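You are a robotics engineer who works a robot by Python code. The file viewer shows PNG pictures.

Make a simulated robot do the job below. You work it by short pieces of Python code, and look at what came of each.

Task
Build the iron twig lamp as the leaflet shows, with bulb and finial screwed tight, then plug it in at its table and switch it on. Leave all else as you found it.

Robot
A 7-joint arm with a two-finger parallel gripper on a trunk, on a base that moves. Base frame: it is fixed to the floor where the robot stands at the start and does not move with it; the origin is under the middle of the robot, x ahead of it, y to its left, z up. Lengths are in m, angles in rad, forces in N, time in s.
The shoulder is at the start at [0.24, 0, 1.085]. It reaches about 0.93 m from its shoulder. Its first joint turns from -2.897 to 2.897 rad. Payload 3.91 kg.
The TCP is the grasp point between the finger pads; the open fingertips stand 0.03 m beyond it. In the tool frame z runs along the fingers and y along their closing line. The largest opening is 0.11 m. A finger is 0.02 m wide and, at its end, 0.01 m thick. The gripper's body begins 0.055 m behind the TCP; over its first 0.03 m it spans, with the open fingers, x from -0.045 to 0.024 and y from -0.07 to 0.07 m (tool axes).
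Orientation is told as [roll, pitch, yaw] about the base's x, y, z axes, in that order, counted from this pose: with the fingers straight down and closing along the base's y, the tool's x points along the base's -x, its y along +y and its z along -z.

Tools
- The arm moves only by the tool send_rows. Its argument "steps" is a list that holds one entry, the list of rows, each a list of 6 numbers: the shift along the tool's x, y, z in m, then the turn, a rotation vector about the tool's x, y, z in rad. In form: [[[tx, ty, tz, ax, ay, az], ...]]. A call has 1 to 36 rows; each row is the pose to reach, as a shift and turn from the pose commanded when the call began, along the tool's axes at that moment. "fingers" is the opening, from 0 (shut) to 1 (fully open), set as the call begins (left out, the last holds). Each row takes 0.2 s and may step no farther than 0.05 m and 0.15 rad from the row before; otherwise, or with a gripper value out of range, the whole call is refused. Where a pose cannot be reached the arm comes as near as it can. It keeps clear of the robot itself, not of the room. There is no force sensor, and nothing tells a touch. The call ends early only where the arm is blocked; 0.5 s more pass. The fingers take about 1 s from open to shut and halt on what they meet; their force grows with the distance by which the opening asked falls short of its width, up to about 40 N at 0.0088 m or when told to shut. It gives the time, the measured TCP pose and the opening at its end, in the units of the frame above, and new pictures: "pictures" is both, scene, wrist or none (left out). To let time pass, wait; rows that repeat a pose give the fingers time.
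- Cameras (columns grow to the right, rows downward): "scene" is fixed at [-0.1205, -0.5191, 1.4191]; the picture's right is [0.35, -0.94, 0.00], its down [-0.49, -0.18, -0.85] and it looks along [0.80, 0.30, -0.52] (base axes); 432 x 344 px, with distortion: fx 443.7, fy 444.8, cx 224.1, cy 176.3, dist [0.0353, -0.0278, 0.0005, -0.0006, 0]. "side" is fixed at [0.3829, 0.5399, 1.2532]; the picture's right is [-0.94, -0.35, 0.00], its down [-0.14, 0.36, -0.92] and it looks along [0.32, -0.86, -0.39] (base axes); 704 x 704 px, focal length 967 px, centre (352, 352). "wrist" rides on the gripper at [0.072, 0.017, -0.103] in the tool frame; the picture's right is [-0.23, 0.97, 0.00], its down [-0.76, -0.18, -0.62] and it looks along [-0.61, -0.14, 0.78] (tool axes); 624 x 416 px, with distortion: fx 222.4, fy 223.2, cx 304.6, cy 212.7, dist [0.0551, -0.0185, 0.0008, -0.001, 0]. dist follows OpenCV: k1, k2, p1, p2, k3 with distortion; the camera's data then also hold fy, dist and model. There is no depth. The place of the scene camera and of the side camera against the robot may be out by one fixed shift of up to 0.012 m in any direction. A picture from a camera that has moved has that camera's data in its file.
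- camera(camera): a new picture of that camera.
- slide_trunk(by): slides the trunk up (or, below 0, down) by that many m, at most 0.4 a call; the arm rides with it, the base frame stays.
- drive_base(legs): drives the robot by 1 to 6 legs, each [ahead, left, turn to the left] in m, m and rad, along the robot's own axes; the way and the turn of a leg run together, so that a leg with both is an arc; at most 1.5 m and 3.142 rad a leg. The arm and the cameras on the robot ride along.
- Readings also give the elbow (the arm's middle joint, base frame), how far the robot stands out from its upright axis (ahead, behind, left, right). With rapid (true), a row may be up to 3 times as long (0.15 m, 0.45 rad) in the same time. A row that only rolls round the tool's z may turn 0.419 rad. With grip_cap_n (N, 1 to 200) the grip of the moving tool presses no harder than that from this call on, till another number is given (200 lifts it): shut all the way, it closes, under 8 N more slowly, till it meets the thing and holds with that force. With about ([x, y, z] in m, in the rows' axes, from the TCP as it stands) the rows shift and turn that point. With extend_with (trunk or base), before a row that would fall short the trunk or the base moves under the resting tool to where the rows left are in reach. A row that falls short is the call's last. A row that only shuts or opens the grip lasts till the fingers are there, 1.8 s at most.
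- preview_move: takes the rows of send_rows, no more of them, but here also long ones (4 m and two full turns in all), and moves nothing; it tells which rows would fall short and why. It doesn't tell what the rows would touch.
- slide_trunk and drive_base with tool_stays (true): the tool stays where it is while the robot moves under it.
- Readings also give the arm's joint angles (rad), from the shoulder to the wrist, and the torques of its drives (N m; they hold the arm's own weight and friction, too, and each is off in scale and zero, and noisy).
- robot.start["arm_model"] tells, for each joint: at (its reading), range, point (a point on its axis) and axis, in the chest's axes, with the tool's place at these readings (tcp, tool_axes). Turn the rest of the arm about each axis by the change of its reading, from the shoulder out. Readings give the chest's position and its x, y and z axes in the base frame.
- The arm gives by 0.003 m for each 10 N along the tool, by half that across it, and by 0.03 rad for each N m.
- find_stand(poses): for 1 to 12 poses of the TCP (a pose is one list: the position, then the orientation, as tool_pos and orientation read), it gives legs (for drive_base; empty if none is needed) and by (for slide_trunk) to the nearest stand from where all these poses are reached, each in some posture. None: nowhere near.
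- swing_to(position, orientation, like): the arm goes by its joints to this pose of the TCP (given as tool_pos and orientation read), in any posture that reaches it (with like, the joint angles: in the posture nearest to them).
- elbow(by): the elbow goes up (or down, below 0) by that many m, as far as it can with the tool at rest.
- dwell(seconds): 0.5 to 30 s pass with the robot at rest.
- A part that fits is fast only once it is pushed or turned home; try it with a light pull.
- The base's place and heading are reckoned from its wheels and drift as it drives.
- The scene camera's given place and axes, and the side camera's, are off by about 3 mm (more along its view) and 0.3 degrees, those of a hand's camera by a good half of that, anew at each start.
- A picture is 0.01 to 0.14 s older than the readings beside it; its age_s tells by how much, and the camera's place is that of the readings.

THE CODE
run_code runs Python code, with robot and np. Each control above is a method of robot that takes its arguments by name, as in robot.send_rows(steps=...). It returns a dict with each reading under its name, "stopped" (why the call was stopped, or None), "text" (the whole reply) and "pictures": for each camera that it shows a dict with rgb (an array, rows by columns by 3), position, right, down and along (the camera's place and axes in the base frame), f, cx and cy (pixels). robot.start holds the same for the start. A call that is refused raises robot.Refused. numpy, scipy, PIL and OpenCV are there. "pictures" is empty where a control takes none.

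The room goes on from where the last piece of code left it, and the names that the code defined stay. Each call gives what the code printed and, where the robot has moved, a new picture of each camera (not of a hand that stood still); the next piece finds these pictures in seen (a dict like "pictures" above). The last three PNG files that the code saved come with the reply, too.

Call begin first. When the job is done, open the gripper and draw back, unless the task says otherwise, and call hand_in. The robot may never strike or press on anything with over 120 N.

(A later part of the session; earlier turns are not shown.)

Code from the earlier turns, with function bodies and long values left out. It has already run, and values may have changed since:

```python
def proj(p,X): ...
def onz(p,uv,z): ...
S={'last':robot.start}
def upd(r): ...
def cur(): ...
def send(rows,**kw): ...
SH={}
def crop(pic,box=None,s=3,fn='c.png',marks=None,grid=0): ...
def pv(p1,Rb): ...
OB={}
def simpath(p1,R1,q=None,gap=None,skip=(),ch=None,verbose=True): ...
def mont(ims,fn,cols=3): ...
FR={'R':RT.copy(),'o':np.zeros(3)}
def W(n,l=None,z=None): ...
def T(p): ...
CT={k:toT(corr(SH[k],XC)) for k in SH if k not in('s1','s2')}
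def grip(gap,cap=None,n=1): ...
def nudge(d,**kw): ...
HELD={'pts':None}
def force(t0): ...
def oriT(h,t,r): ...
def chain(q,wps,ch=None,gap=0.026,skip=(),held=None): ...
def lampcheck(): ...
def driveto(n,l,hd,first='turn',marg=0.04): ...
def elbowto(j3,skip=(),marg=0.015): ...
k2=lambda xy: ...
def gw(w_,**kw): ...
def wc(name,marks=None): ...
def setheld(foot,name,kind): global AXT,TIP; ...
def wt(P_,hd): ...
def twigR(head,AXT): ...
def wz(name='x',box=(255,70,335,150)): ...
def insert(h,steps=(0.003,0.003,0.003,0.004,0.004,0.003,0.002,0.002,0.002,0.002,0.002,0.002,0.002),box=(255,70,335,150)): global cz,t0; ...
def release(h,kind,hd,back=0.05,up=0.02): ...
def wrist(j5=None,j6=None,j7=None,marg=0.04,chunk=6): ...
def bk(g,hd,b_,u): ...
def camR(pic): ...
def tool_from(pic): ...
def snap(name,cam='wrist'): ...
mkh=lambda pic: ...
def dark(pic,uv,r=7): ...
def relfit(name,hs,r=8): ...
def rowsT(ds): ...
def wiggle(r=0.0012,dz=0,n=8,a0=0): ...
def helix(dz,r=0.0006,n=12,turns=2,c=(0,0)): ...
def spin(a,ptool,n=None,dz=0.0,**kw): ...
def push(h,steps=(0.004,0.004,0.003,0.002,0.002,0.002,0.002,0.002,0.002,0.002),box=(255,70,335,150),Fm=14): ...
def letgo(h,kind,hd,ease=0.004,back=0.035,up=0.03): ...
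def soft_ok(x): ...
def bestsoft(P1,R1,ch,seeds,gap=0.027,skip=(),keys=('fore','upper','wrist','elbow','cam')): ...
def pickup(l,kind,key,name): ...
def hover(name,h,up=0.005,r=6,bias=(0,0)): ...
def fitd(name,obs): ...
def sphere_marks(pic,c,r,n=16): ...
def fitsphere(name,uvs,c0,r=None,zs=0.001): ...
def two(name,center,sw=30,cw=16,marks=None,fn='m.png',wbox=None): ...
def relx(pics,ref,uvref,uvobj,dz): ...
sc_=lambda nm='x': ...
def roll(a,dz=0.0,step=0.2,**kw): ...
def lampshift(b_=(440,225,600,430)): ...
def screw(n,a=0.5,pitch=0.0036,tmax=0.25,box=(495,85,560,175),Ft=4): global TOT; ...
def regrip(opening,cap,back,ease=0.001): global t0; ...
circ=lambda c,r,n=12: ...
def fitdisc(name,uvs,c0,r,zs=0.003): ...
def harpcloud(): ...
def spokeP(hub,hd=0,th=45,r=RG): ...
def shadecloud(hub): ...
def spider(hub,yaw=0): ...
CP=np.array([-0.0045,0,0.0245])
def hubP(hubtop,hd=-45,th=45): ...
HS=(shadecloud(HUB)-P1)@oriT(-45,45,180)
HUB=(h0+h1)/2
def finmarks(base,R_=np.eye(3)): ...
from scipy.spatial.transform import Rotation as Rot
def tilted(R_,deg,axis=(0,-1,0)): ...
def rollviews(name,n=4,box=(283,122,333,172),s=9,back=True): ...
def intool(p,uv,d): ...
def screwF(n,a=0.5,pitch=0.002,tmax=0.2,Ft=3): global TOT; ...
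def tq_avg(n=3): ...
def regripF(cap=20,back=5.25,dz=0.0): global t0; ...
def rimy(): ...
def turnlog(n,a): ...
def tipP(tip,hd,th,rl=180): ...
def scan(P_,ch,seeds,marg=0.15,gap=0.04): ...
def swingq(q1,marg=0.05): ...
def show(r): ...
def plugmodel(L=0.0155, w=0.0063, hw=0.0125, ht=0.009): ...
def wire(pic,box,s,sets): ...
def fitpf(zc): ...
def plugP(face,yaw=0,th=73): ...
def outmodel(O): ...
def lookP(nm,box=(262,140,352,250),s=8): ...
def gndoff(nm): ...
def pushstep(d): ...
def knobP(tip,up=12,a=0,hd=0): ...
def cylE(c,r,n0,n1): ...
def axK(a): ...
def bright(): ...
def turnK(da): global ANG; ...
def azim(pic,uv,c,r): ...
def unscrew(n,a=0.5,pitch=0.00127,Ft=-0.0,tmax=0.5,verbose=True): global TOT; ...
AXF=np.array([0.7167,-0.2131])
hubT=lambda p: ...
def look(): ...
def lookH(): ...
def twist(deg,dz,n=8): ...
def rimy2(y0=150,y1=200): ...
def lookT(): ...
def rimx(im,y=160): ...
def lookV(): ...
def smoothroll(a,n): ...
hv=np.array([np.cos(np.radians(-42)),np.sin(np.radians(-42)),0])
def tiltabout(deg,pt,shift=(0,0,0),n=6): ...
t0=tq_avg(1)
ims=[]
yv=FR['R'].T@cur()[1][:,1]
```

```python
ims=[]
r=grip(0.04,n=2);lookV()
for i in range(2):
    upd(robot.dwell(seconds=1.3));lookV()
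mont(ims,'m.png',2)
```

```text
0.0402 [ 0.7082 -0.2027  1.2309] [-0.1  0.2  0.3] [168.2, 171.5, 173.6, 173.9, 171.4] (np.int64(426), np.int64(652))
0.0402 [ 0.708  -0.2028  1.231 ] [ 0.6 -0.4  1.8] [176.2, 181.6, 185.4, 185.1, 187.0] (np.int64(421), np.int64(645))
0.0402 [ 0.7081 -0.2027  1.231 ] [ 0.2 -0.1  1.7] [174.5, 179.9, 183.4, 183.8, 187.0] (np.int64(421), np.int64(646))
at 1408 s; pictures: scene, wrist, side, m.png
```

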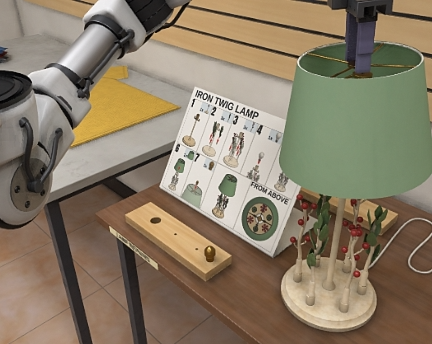

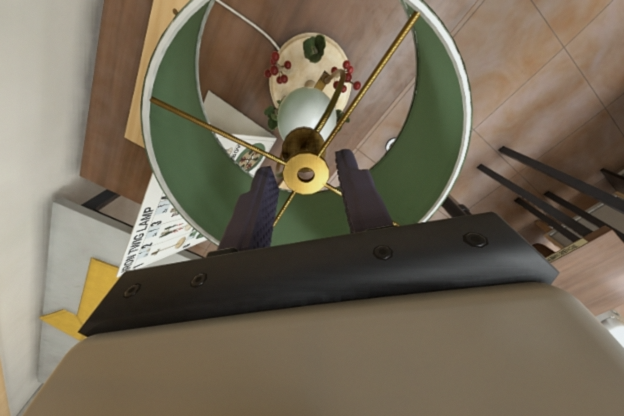

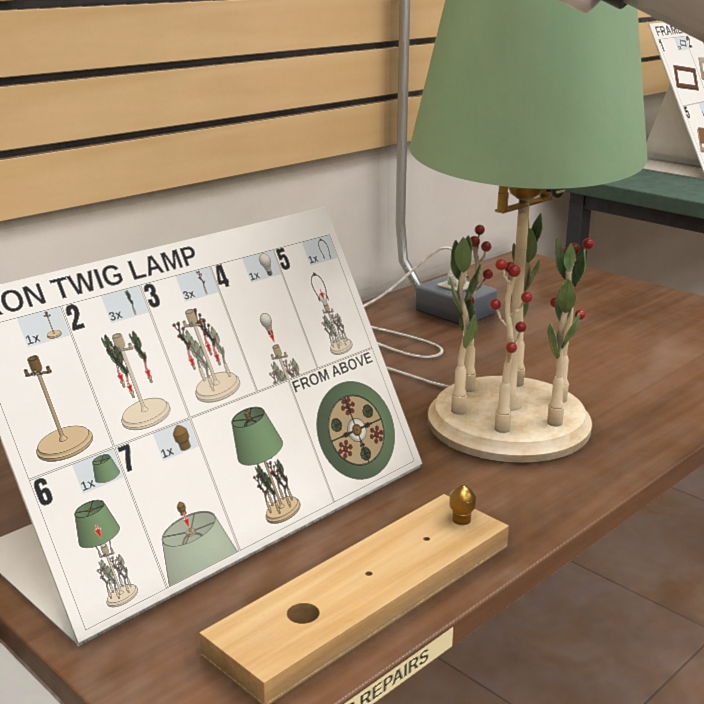

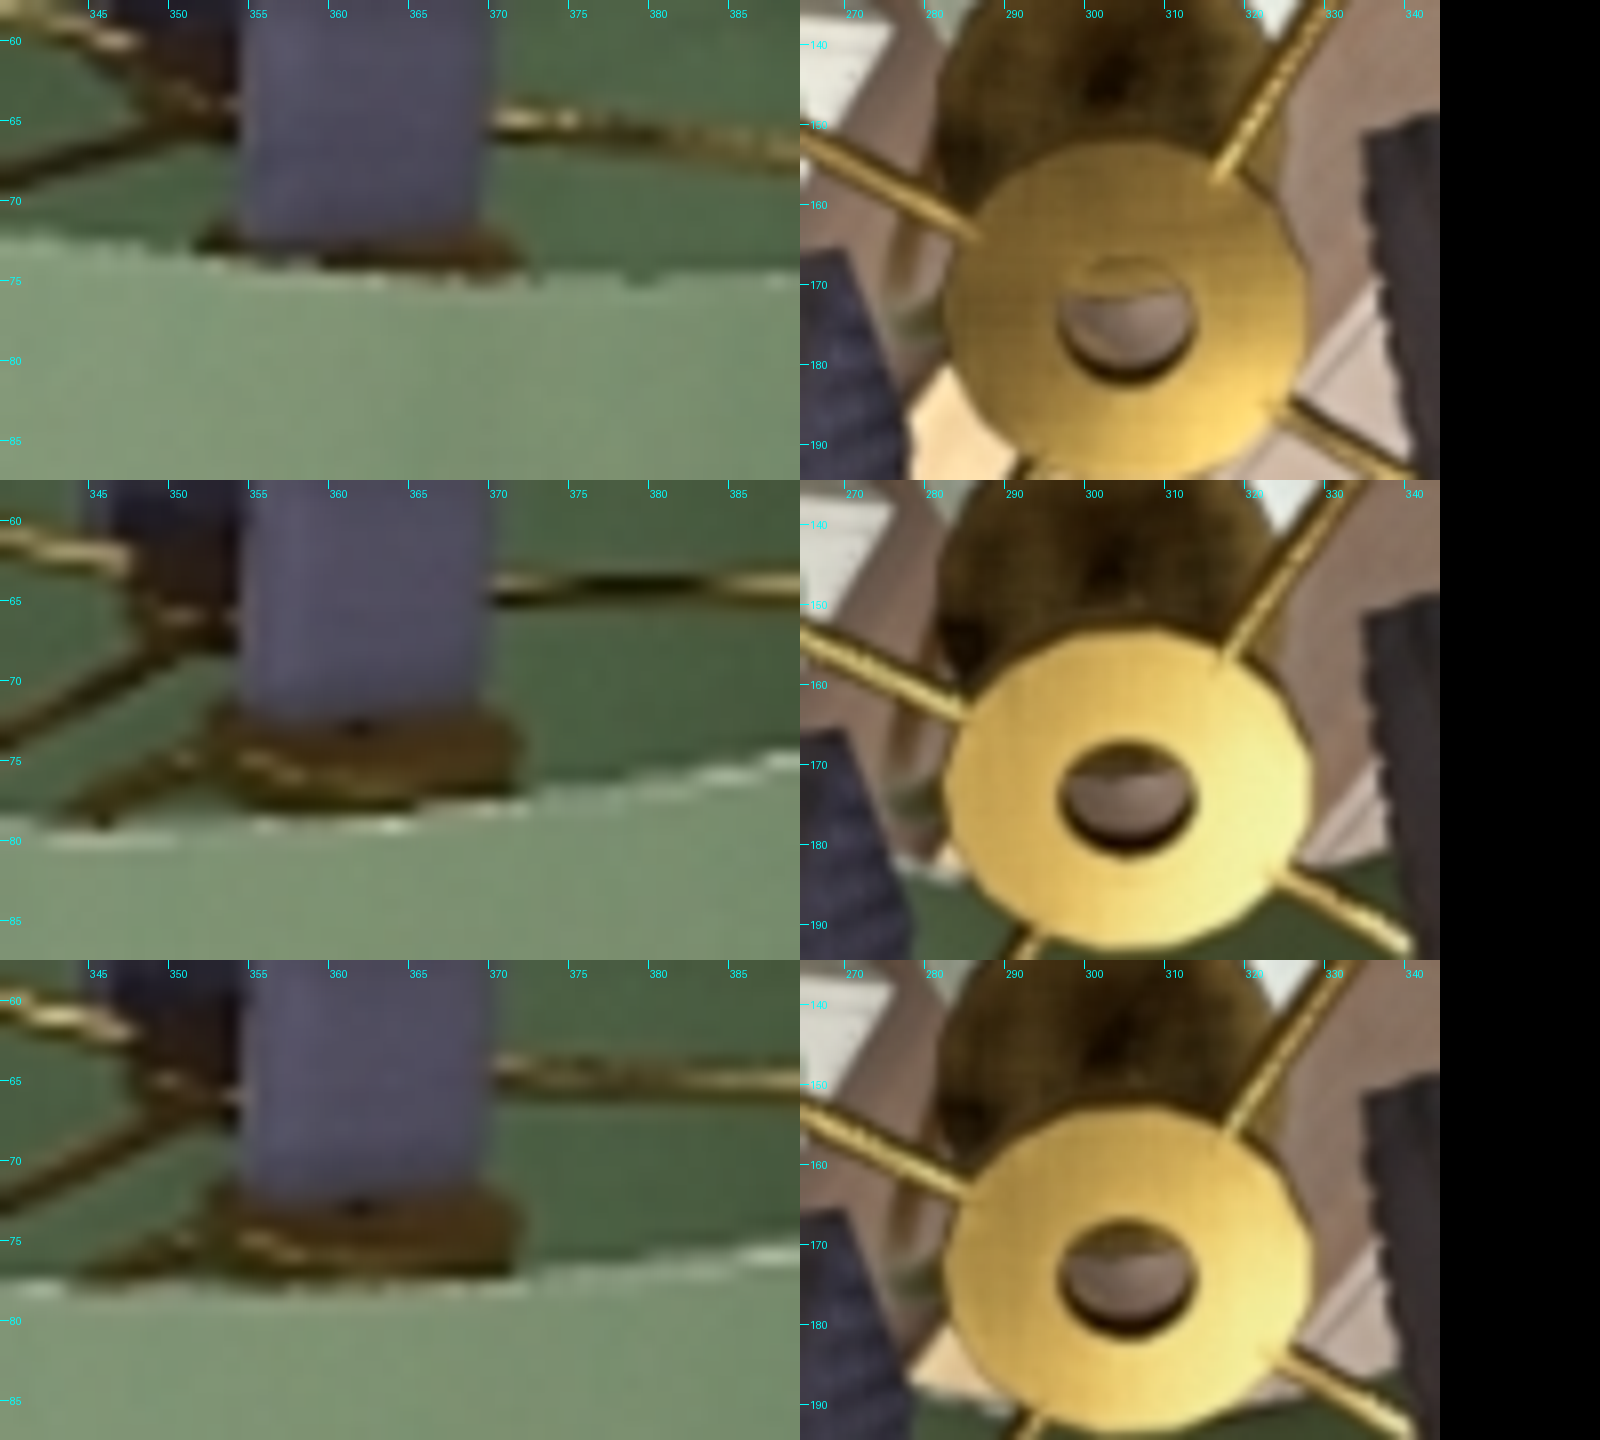

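```python
p=snap('hs0');H2=onz(p,np.array([305.4,174.2]),1.2058);print(H2,hubT(p))
pt,Rt=p['toolT'];tilt0=np.degrees(np.arccos(-Rt[2,2]));print(tilt0)
OB['shadeL_old']=OB.pop('shadeL')
P_=hubP(H2,-42);q,ok,b_=simpath(W(P_[0]),P_[1],None,0.04,('shadeL_old',),None,True)
OB['shadeL']=OB.pop('shadeL_old')
d=H2-hubT(p)
r=tiltabout(45-tilt0,CP,d,12);show(r)
p=snap('hs1');s_=snap('x3','scene');print(hubT(p),np.round(p['toolT'][1]-oriT(-42,45,180),3))
mont([crop(p,(255,130,355,230),9,None,proj(p,spider(hubT(p),0.05)),10),crop(s_,(330,40,390,100),15,None,None,5)],'m.png',2)
```

```text
[ 0.7098 -0.2045  1.2058] [ 0.7065 -0.201   1.208 ]
5.006040196974614
ok [-0.79  1.67  0.99  2.04 -1.51 -1.37  2.57] {'finger': (0.01, 'harpL')}
None [-0.792, 1.684, 0.998, 2.032, -1.515, -1.363, 2.567] [ 0.7   -0.195  1.225] [0.495 0.205 1.202]
[ 0.7092 -0.2067  1.2058] [[-0.001 -0.001  0.   ]
 [-0.003  0.001  0.002]
 [-0.001 -0.003 -0.001]]
at 1411 s; pictures: scene, wrist, side, m.png
```

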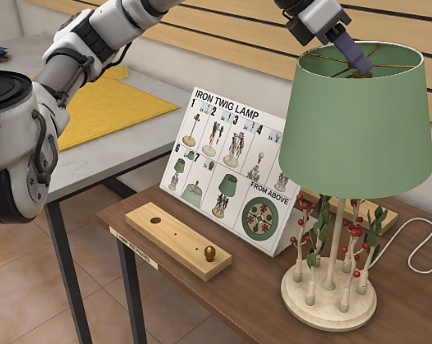

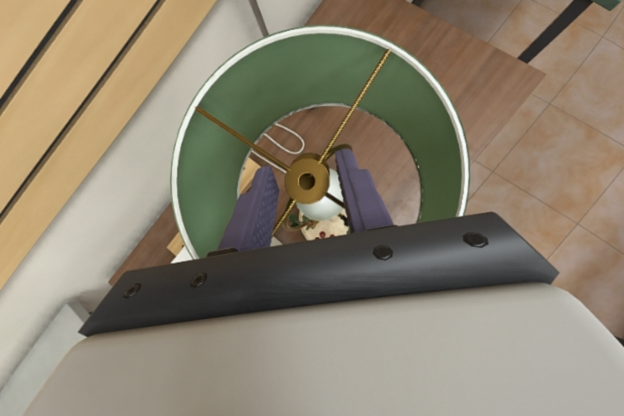

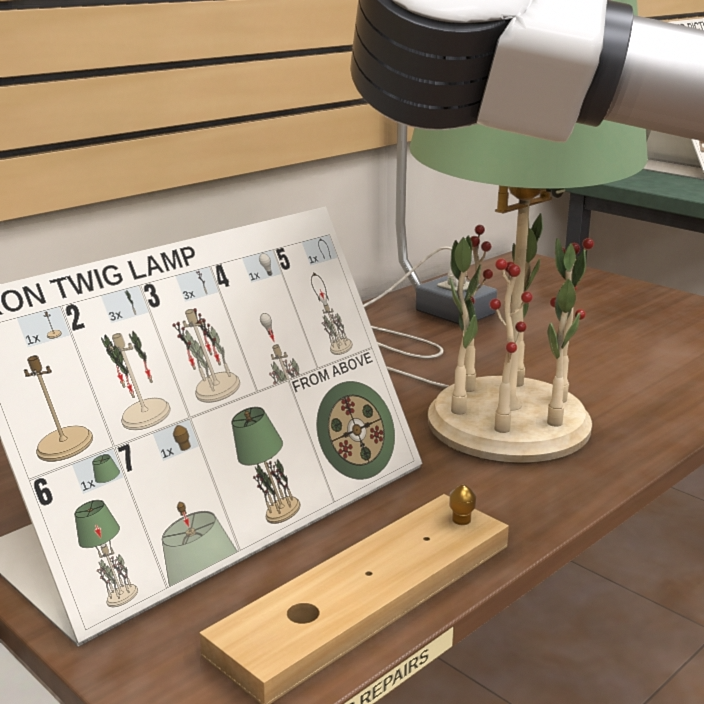

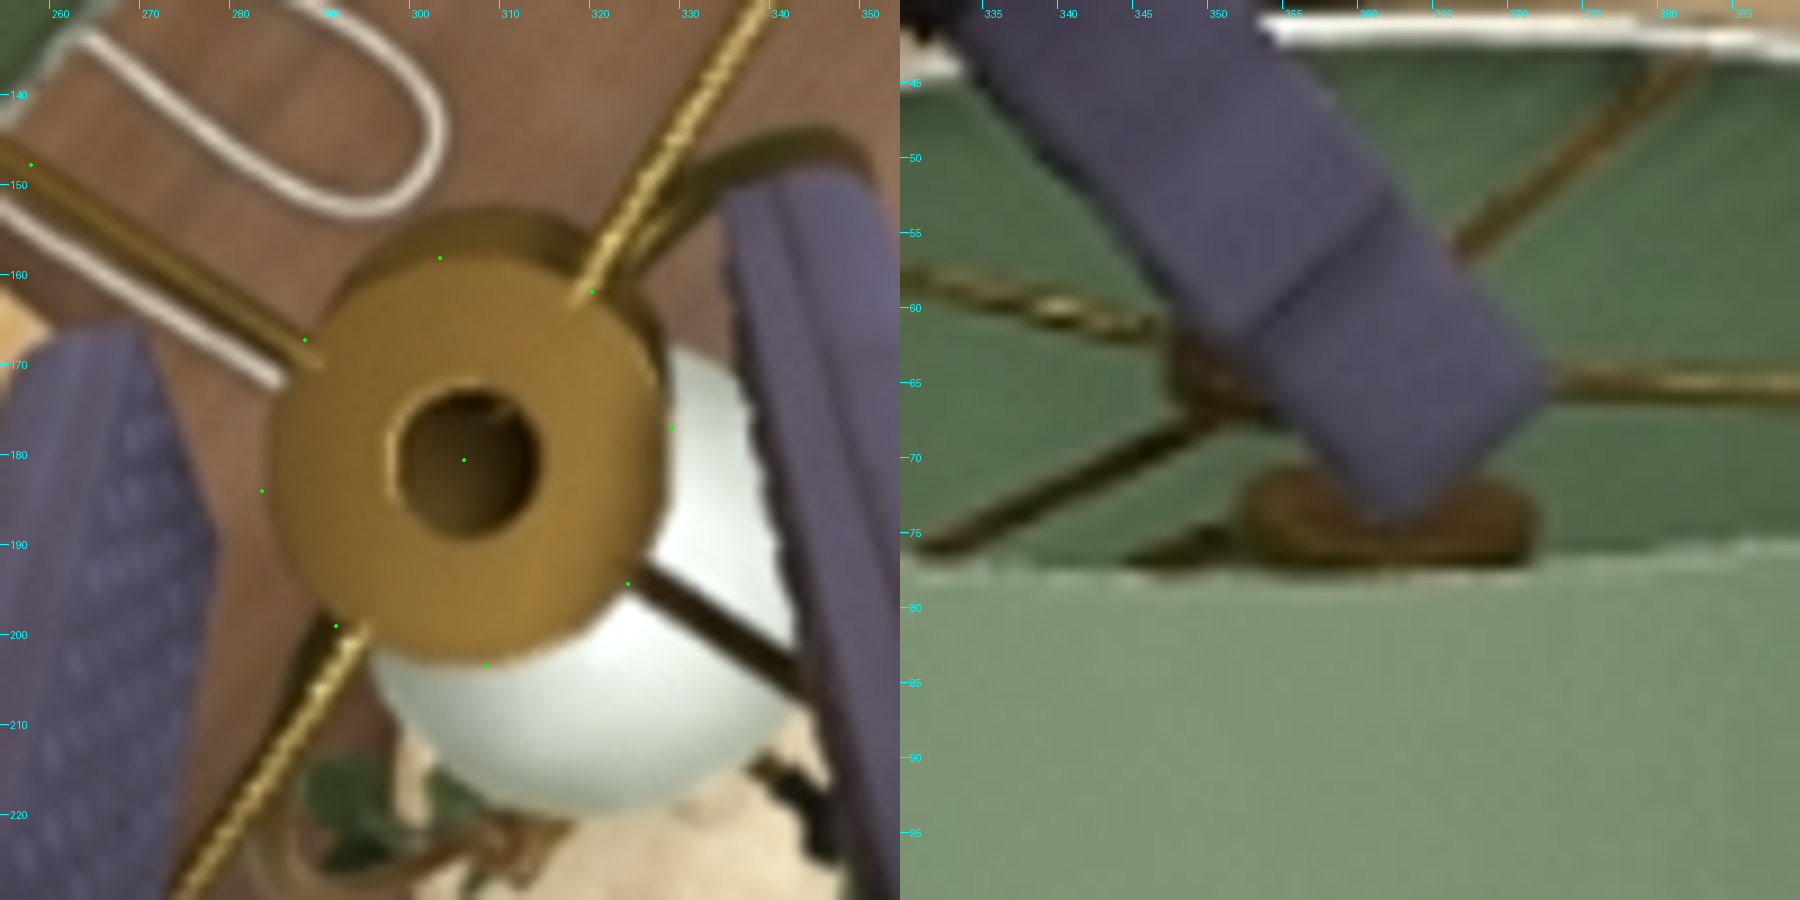

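```python
ims=[]
def lookS():
    p=snap('x2');s0=snap('x3','scene');a=snap('x','side')
    ims.append(crop(p,(165,20,485,260),1.5,None));ims.append(crop(p,(276,150,336,210),6,None,None,10))
    print(S['last']['finger_gap'],np.round(hubT(p),4),S['last']['joint angles'],lampshift()[:2])
r=grip(0,cap=3.3,n=5);lookS()
r=nudge([0,0,0.015],step=0.003);lookS()
r=nudge(hv*0.009+[0,0,0.02],step=0.005);lookS()
mont(ims,'m.png',4)
```

```text
0.0295 [ 0.7092 -0.2067  1.2059] [-0.792, 1.684, 0.997, 2.032, -1.515, -1.363, 2.567] [0.1, -0.2]
0.0282 [ 0.7098 -0.2053  1.2221] [-0.784, 1.702, 0.97, 2.005, -1.534, -1.379, 2.576] [0.1, -0.2]
0.028 [ 0.7171 -0.2118  1.2412] [-0.756, 1.745, 0.963, 1.943, -1.562, -1.381, 2.592] [0.0, -0.2]
at 1416 s; pictures: scene, wrist, side, m.png
```

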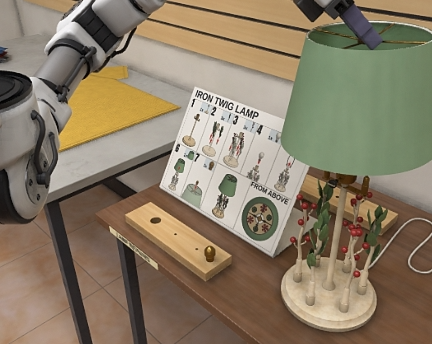

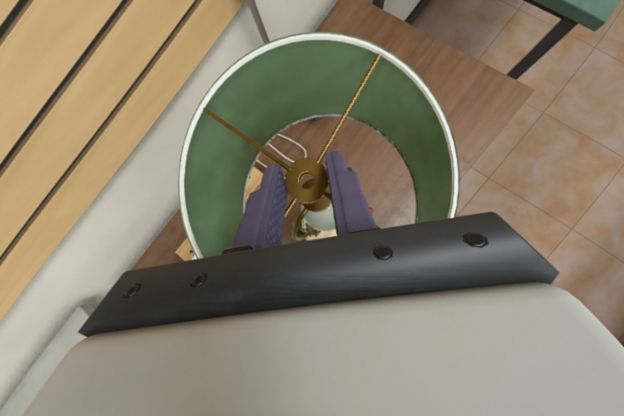

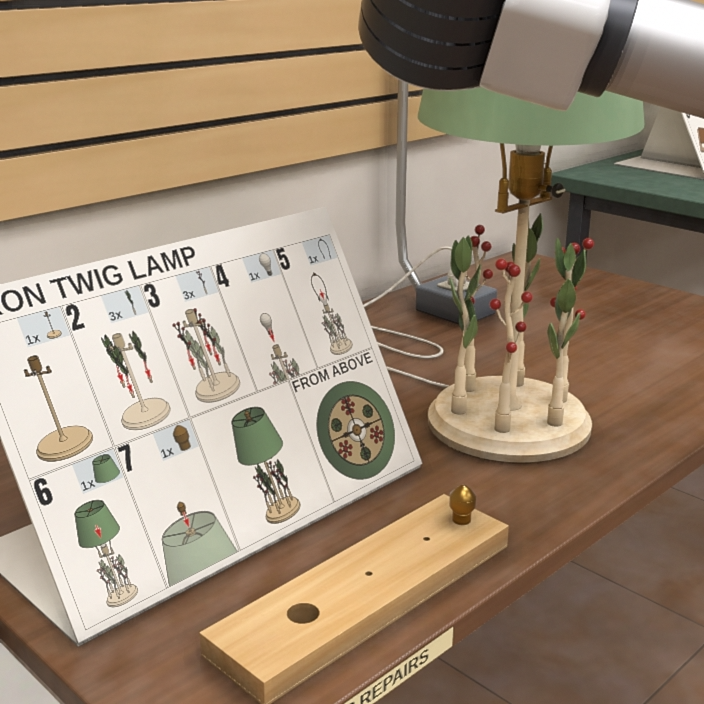

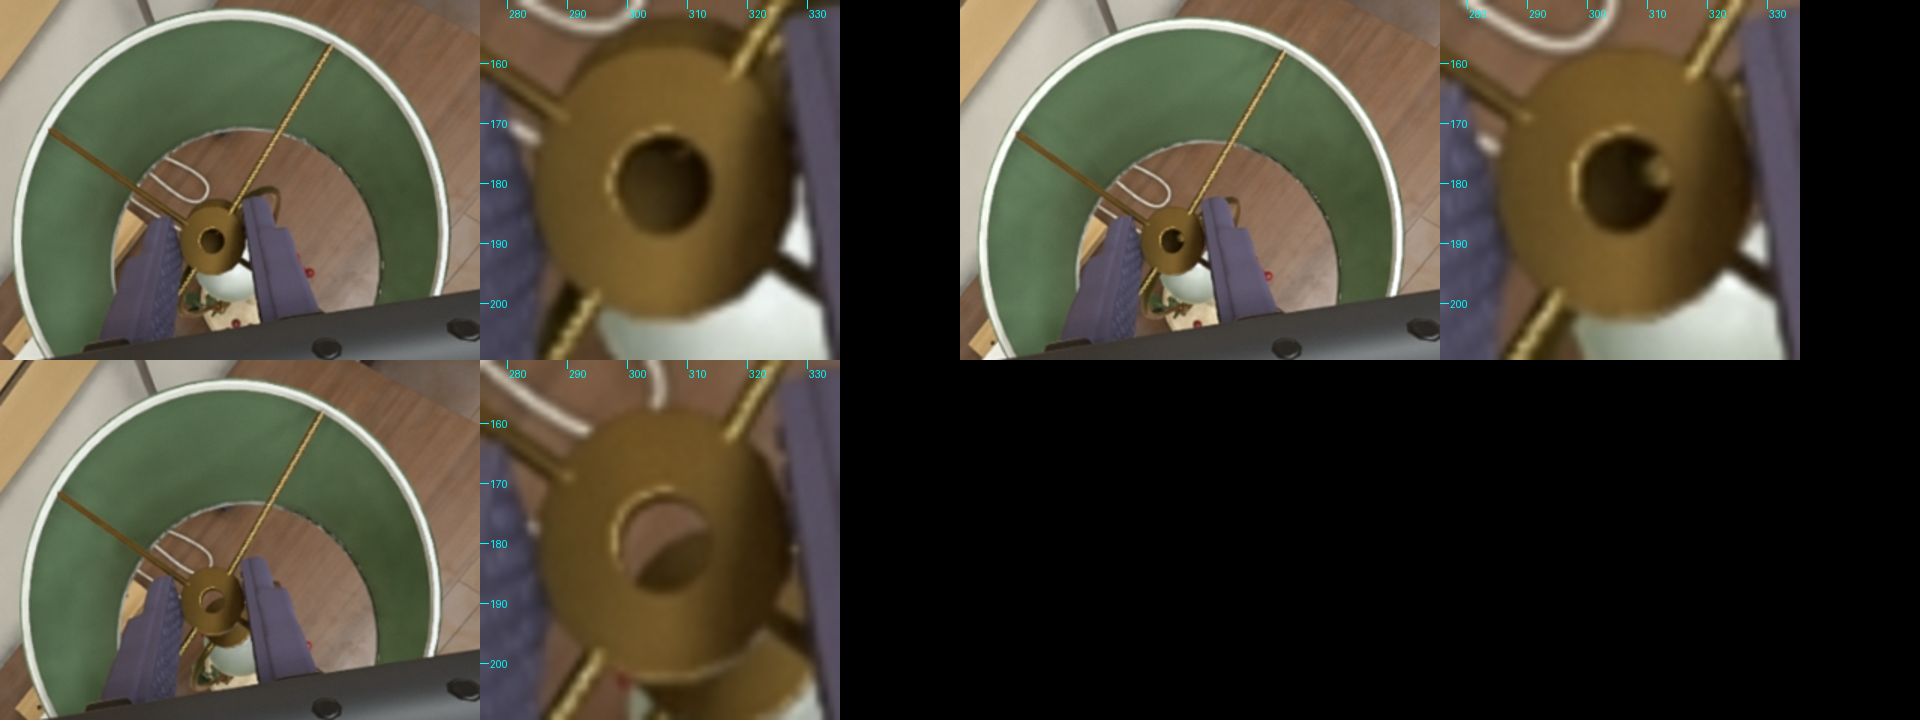

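```python
OB_shadeL=OB.pop('shadeL')
HELD['pts']=HS
wps=[hubP(np.r_[AXF,1.30],-42),hubP(np.r_[AXF,1.395],-35),hubP([0.70,-0.48,1.395],-35),hubP([0.70,-0.55,1.2],-40),hubP(HUB+[0,0,0.1],-45)]
qs=chain(np.array(S['last']['joint angles']),wps,None,0.028,(),HS)
```

```text
ok   [ 0.706 -0.204  1.319] [-0.72  1.84  0.89  1.82 -1.64 -1.45  2.63] elb [0.5  0.18 1.26] {}
ok   [ 0.705 -0.205  1.414] [-0.65  2.04  0.84  1.57 -1.69 -1.56  2.59] elb [0.49 0.14 1.33] {}
ok   [ 0.688 -0.472  1.414] [ 0.13  2.14  1.16  1.1  -1.41 -1.57  2.44] elb [ 0.51 -0.1   1.35] {'held': (0.028, 'harpL')}
ok   [ 0.689 -0.541  1.219] [ 0.12  1.87  1.33  1.42 -1.23 -1.34  2.24] elb [ 0.56 -0.1   1.26] {}
ok   [ 0.704 -0.594  1.   ] [ 0.19  1.58  1.58  1.39 -0.96 -1.05  2.17] elb [ 0.57 -0.13  1.15] {}
at 1416 s; pictures: none, as the robot has not moved
```

```python
def sgw(w_,vmax=0.022,amax=0.08,marg=0.015,skip=(),**kw):
    """checked move with a smooth speed profile"""
    p,R=cur();p1=W(w_[0]);Rb=w_[1]
    q,ok,best=simpath(p1,Rb,None,None,skip,verbose=False);bad={k:v for k,v in best.items() if v[0]<marg}
    if bad: raise Exception('clearance %s'%bad)
    t=pv(p1,Rb)
    if 'every row is in reach' not in t: print(t); raise Exception('not in reach')
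    d=R.T@(p1-p);w=Rot.from_matrix(R.T@Rb).as_rotvec()
    n=int(min(36,max(3,np.ceil(max(np.linalg.norm(d)/vmax,np.linalg.norm(w)/amax)*np.pi/2))))
    s=(1-np.cos(np.pi*np.arange(1,n+1)/n))/2
    r=send([list(map(float,np.r_[d,w]*x)) for x in s],**kw)
    if r['stopped']: raise Exception('stopped')
    print(np.round(T(r['tool_pos']),3),r['joint angles'],r['finger_gap']);return r
ims=[]
for w_ in wps:
    r=sgw(w_,marg=0.012)
    p=snap('x2');ims.append(crop(p,(145,10,485,270),1.15,None))
    if not 0.024<r['finger_gap']<0.03: print('gap!');break
mont(ims,'m.png',5)
```

```text
[ 0.703 -0.203  1.319] [-0.707, 1.831, 0.88, 1.813, -1.639, -1.47, 2.628] 0.0269
[ 0.705 -0.205  1.413] [-0.607, 2.007, 0.805, 1.564, -1.646, -1.606, 2.592] 0.0264
[ 0.69  -0.472  1.414] [0.188, 2.068, 1.038, 1.084, -1.253, -1.663, 2.48] 0.0263
[ 0.69  -0.543  1.218] [0.169, 1.752, 1.19, 1.4, -1.084, -1.463, 2.297] 0.0263
[ 0.703 -0.595  1.001] [0.201, 1.45, 1.417, 1.388, -0.848, -1.148, 2.269] 0.0262
at 1432 s; pictures: scene, wrist, side, m.png
```

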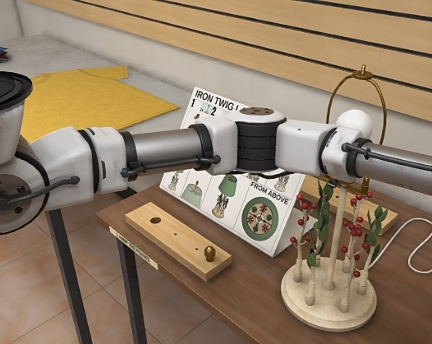

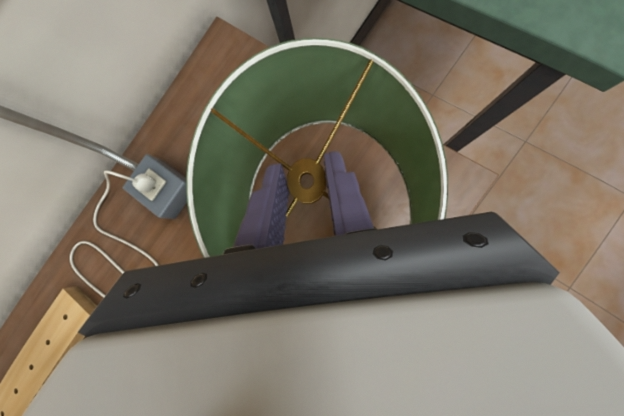

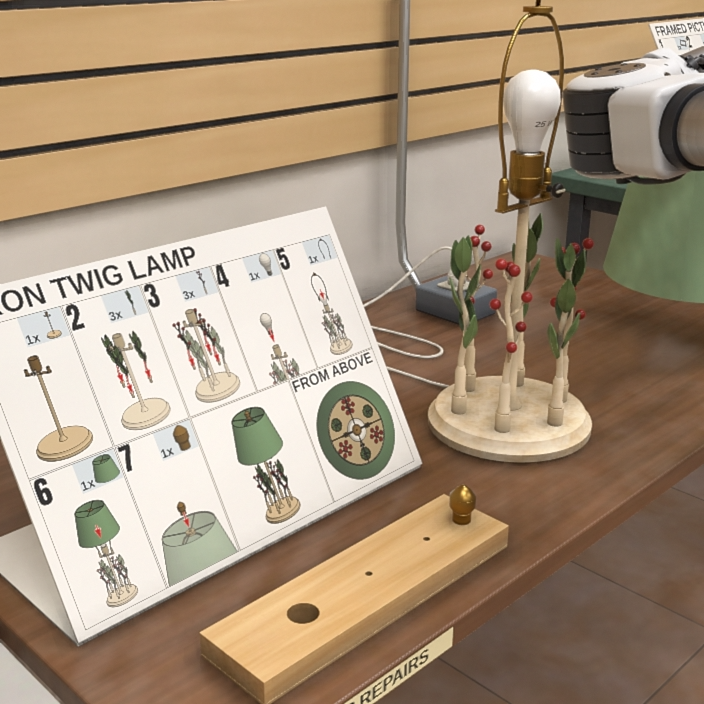

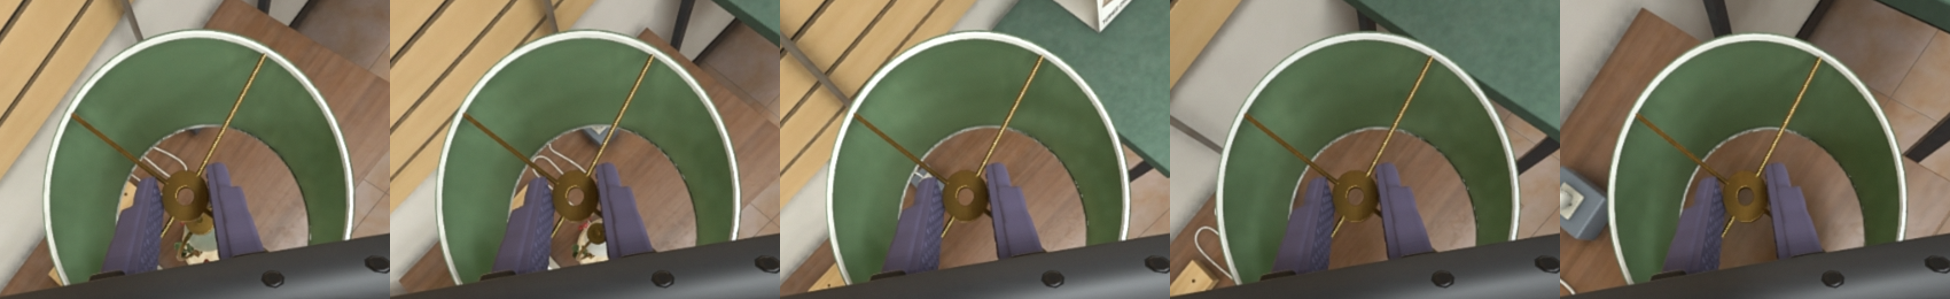

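```python
r=sgw(hubP(HUB+[0,0,0.008],-45),marg=0.004)
t0=tq_avg(1)
for i in range(12):
    r=nudge([0,0,-0.0012]);F=force(t0)[0];p=snap('x2');print(np.round(hubT(p),4),F,r['finger_gap'])
    if F[2]>2.2: break
crop(p,(165,20,485,260),3,'m.png')
```

```text
[ 0.702 -0.594  0.907] [0.201, 1.326, 1.511, 1.358, -0.712, -1.042, 2.199] 0.0262
[ 0.711  -0.6032  0.8884] [-0.8  2.2  1.2] 0.0262
[ 0.7123 -0.6042  0.886 ] [-0.5  1.3  0.9] 0.0262
[ 0.7123 -0.6042  0.8859] [-1.2  2.4  1.5] 0.0262
[ 0.7112 -0.603   0.8841] [-0.5  0.9  1. ] 0.0262
[ 0.7099 -0.6035  0.882 ] [-0.1 -0.2  0.5] 0.0262
[ 0.71   -0.6036  0.8818] [-0.9  2.4  1.4] 0.0262
[ 0.7108 -0.6032  0.8811] [ 0.  -0.2  1.7] 0.0259
[ 0.7108 -0.6031  0.8812] [-1.   2.1  4.4] 0.0259
at 1438 s; pictures: scene, wrist, side, m.png
```

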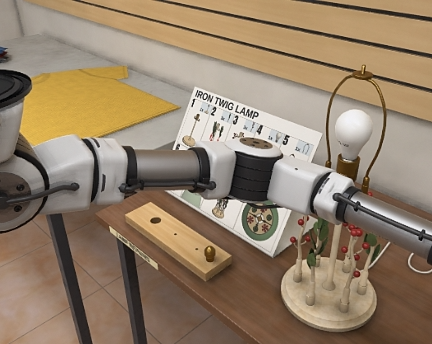

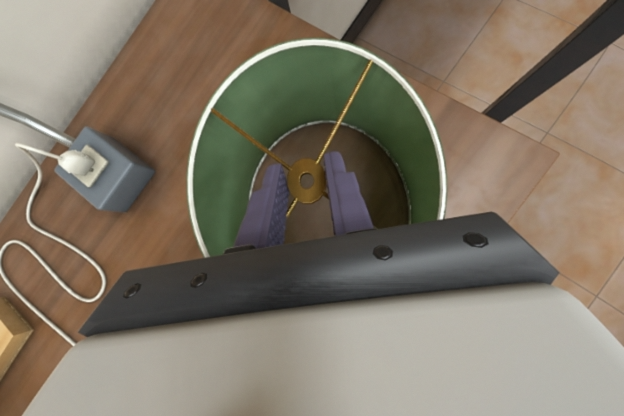

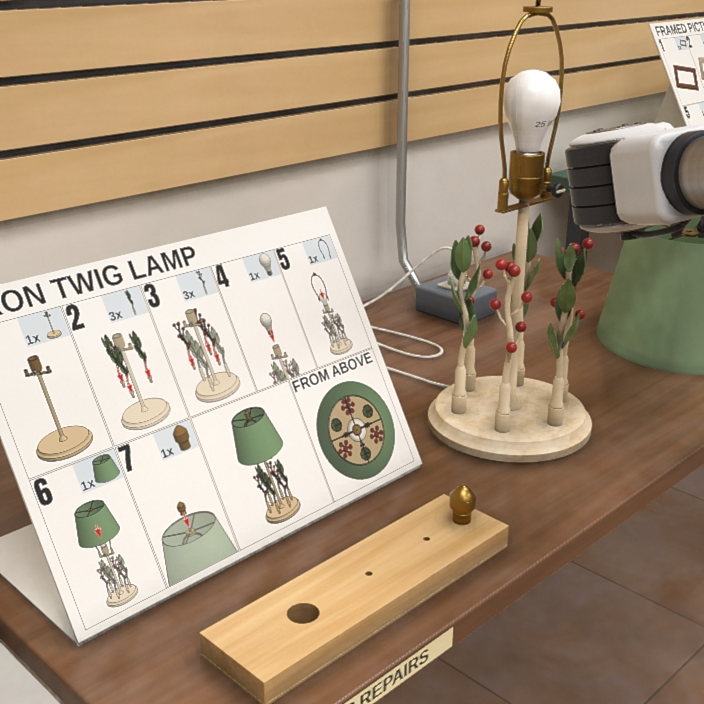

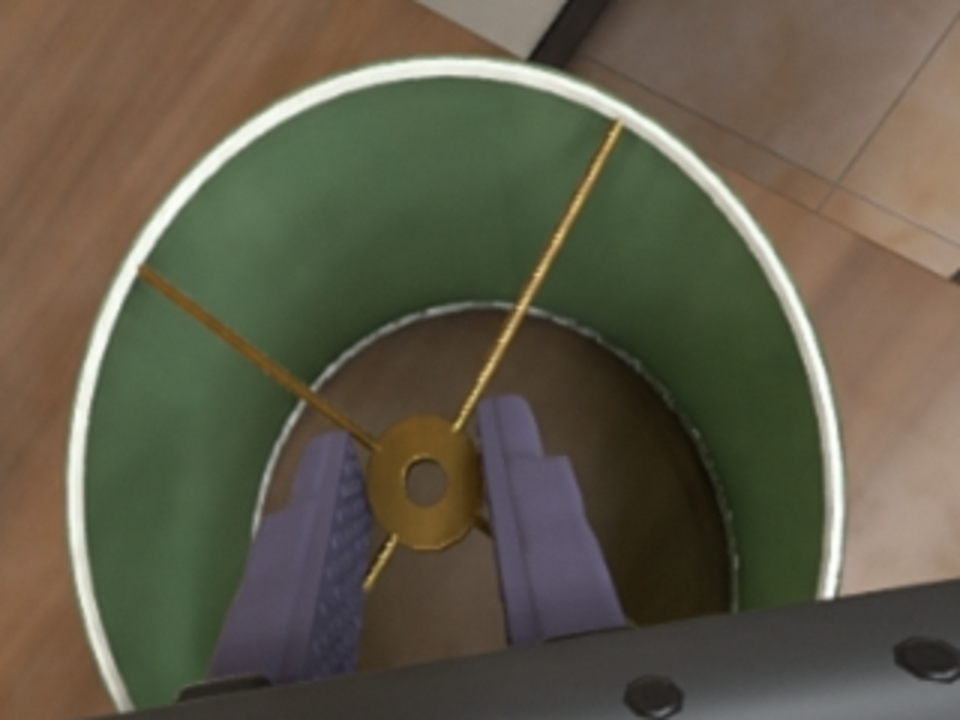

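```python
nudge([0,0,0.001]);r=grip(0.04,n=3);p=snap('sp_rel');HUB2=hubT(p).copy();print(HUB2)
HELD['pts']=None
r=nudge([0,0,0.06],step=0.01)
OB['shadeT']=shadecloud(HUB2)
p=snap('sp_up');a=snap('bare_s','side');s_=snap('bare_c','scene')
crop(p,(190,60,450,260),3,'b.png',proj(p,circ(HUB2+[0,0,0.008],0.089,72)),10)
mont([crop(a,(485,60,585,220),7,None,None,10),crop(s_,(315,95,385,205),10,None,None,10)],'a.png',2)
```

```text
[ 0.7108 -0.6029  0.8806]
at 1441 s; pictures: scene, wrist, side, b.png, a.png
```

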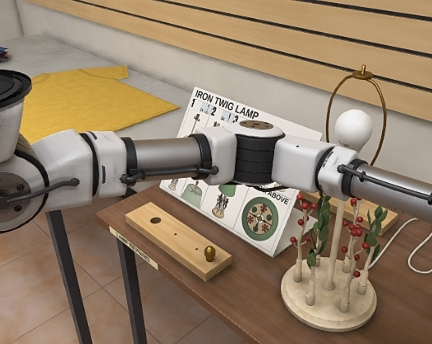

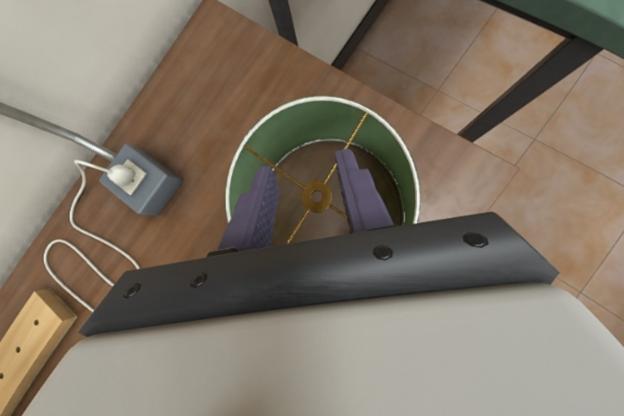

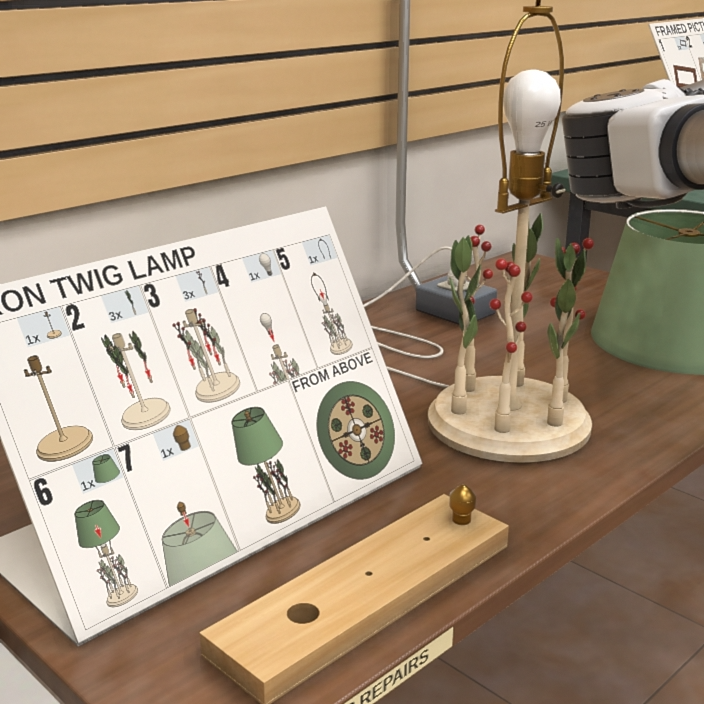

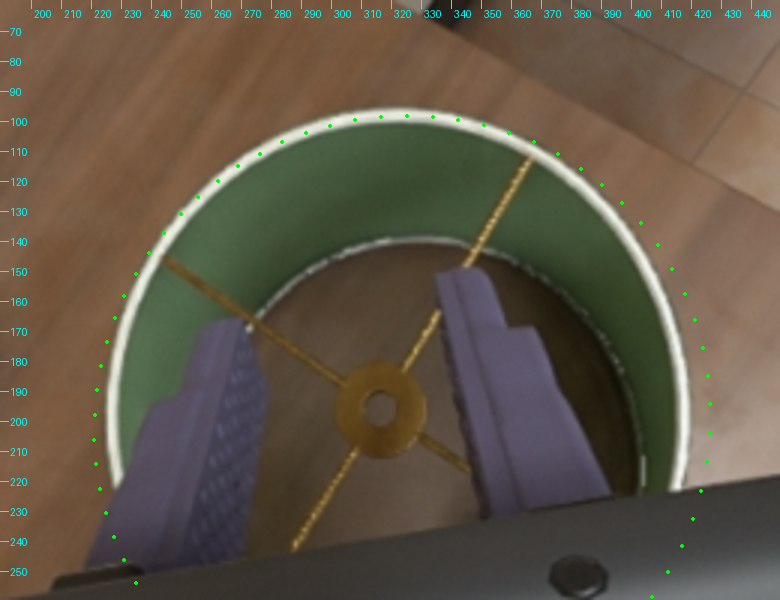

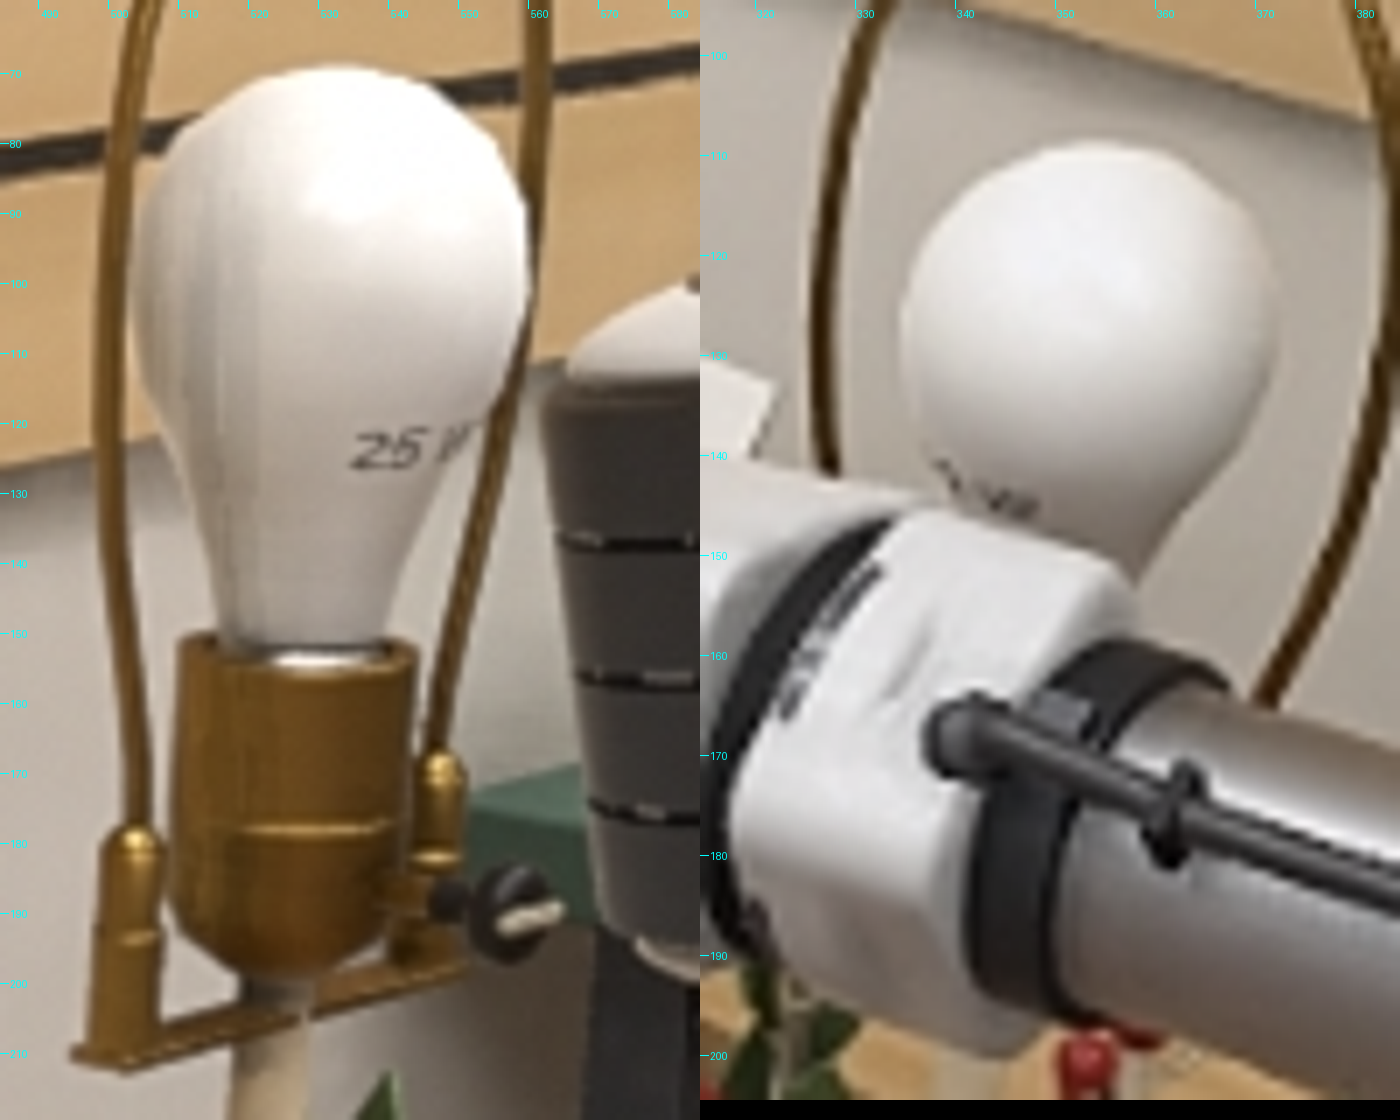

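```python
ks=['h1','h2','h3','h4','h5','hp1','hp2','i0','i1','i2','i3','i4','i5','i6','i7','j0','j1','j2','j3','j4','bu1','bu2','bu3','bu4','bu5']
for k in ks:
    pt,Rt=CT[k]['toolT'];print(k,np.round(pt,4),'z',np.round(Rt[:,2],2),'x',np.round(Rt[:,0],2),SH[k]['q'] if k in SH else None)
mont([crop(CT[k],(150,30,470,270),1.2,None) for k in ks],'m.png',5)
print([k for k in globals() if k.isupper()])
```

```text
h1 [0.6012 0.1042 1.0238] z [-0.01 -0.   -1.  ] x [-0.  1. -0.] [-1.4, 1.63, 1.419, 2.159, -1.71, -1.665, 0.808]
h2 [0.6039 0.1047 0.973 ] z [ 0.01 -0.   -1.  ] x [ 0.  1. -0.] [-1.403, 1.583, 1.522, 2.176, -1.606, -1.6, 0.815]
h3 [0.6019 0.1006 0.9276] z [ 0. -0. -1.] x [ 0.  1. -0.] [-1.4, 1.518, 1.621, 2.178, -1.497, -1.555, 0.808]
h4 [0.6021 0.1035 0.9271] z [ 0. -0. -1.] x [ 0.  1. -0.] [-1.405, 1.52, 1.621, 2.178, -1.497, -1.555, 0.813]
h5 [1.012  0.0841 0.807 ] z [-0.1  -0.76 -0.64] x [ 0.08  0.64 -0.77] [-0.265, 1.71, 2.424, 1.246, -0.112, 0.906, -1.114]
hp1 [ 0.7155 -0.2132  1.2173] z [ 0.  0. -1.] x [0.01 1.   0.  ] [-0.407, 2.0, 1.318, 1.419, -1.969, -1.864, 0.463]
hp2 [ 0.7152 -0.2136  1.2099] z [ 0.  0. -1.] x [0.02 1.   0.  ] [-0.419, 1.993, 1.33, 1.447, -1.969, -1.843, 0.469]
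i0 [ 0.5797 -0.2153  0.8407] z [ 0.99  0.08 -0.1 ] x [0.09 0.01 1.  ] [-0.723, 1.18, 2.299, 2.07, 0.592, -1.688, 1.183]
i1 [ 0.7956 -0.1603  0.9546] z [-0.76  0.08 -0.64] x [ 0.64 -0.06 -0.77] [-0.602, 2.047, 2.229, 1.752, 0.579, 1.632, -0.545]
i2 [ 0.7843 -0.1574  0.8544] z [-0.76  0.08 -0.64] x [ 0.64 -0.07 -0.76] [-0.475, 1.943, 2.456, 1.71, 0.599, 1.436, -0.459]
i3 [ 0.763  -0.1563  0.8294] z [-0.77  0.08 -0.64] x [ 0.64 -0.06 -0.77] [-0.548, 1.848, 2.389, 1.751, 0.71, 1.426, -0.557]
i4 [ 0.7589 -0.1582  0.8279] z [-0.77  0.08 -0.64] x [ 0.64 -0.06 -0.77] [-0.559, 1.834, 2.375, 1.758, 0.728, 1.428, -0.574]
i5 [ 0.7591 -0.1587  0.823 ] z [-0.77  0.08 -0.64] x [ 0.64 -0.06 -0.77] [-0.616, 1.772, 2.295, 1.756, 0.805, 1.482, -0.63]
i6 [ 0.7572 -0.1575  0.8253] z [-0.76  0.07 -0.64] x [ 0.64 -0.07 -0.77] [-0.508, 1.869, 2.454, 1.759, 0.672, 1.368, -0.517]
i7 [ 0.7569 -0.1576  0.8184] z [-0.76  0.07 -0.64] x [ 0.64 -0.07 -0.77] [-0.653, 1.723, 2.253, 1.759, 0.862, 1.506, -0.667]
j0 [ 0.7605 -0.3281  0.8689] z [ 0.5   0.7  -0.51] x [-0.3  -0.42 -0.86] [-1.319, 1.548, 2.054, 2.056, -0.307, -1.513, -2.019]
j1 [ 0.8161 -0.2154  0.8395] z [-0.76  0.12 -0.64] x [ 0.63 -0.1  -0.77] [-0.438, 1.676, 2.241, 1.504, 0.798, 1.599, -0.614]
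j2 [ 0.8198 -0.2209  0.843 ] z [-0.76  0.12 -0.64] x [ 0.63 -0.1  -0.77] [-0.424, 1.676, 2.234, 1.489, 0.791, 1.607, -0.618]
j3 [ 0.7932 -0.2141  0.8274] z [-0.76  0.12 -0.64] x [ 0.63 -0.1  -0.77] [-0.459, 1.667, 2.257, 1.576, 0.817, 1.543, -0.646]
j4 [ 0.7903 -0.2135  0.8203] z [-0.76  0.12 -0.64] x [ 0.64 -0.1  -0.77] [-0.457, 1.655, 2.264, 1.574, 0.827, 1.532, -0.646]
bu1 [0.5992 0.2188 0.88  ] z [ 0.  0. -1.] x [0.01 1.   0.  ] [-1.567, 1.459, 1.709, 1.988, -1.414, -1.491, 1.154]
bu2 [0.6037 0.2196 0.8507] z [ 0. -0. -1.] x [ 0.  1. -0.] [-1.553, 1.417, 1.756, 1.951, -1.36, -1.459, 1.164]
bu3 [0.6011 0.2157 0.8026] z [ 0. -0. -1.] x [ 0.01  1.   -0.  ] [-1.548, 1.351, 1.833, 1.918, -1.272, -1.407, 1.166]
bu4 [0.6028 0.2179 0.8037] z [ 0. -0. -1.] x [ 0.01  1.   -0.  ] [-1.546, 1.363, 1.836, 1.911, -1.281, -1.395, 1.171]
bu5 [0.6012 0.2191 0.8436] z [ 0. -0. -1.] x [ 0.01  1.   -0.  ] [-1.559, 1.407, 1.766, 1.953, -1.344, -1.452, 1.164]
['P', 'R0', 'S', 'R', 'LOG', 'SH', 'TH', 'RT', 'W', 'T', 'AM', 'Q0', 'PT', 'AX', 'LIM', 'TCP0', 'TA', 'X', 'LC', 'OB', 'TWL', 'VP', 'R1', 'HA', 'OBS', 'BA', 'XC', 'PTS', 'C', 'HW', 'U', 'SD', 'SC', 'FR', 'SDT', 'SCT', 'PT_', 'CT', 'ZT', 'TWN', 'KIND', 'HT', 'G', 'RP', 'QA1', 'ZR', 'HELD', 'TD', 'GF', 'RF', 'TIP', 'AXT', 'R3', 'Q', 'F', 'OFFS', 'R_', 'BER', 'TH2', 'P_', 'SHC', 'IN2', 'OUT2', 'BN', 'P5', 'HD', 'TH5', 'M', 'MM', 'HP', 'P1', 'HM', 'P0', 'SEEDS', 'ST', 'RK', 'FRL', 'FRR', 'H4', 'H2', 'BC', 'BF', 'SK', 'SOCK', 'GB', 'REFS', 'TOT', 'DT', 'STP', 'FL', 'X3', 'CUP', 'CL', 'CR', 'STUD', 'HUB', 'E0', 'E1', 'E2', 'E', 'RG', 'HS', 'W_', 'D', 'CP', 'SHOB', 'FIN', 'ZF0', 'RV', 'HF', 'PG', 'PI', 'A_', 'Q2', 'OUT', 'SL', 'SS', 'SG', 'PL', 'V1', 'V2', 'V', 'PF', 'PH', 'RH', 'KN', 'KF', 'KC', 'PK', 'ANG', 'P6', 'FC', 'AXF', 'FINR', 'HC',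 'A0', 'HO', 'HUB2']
at 1441 s; pictures: m.png
```

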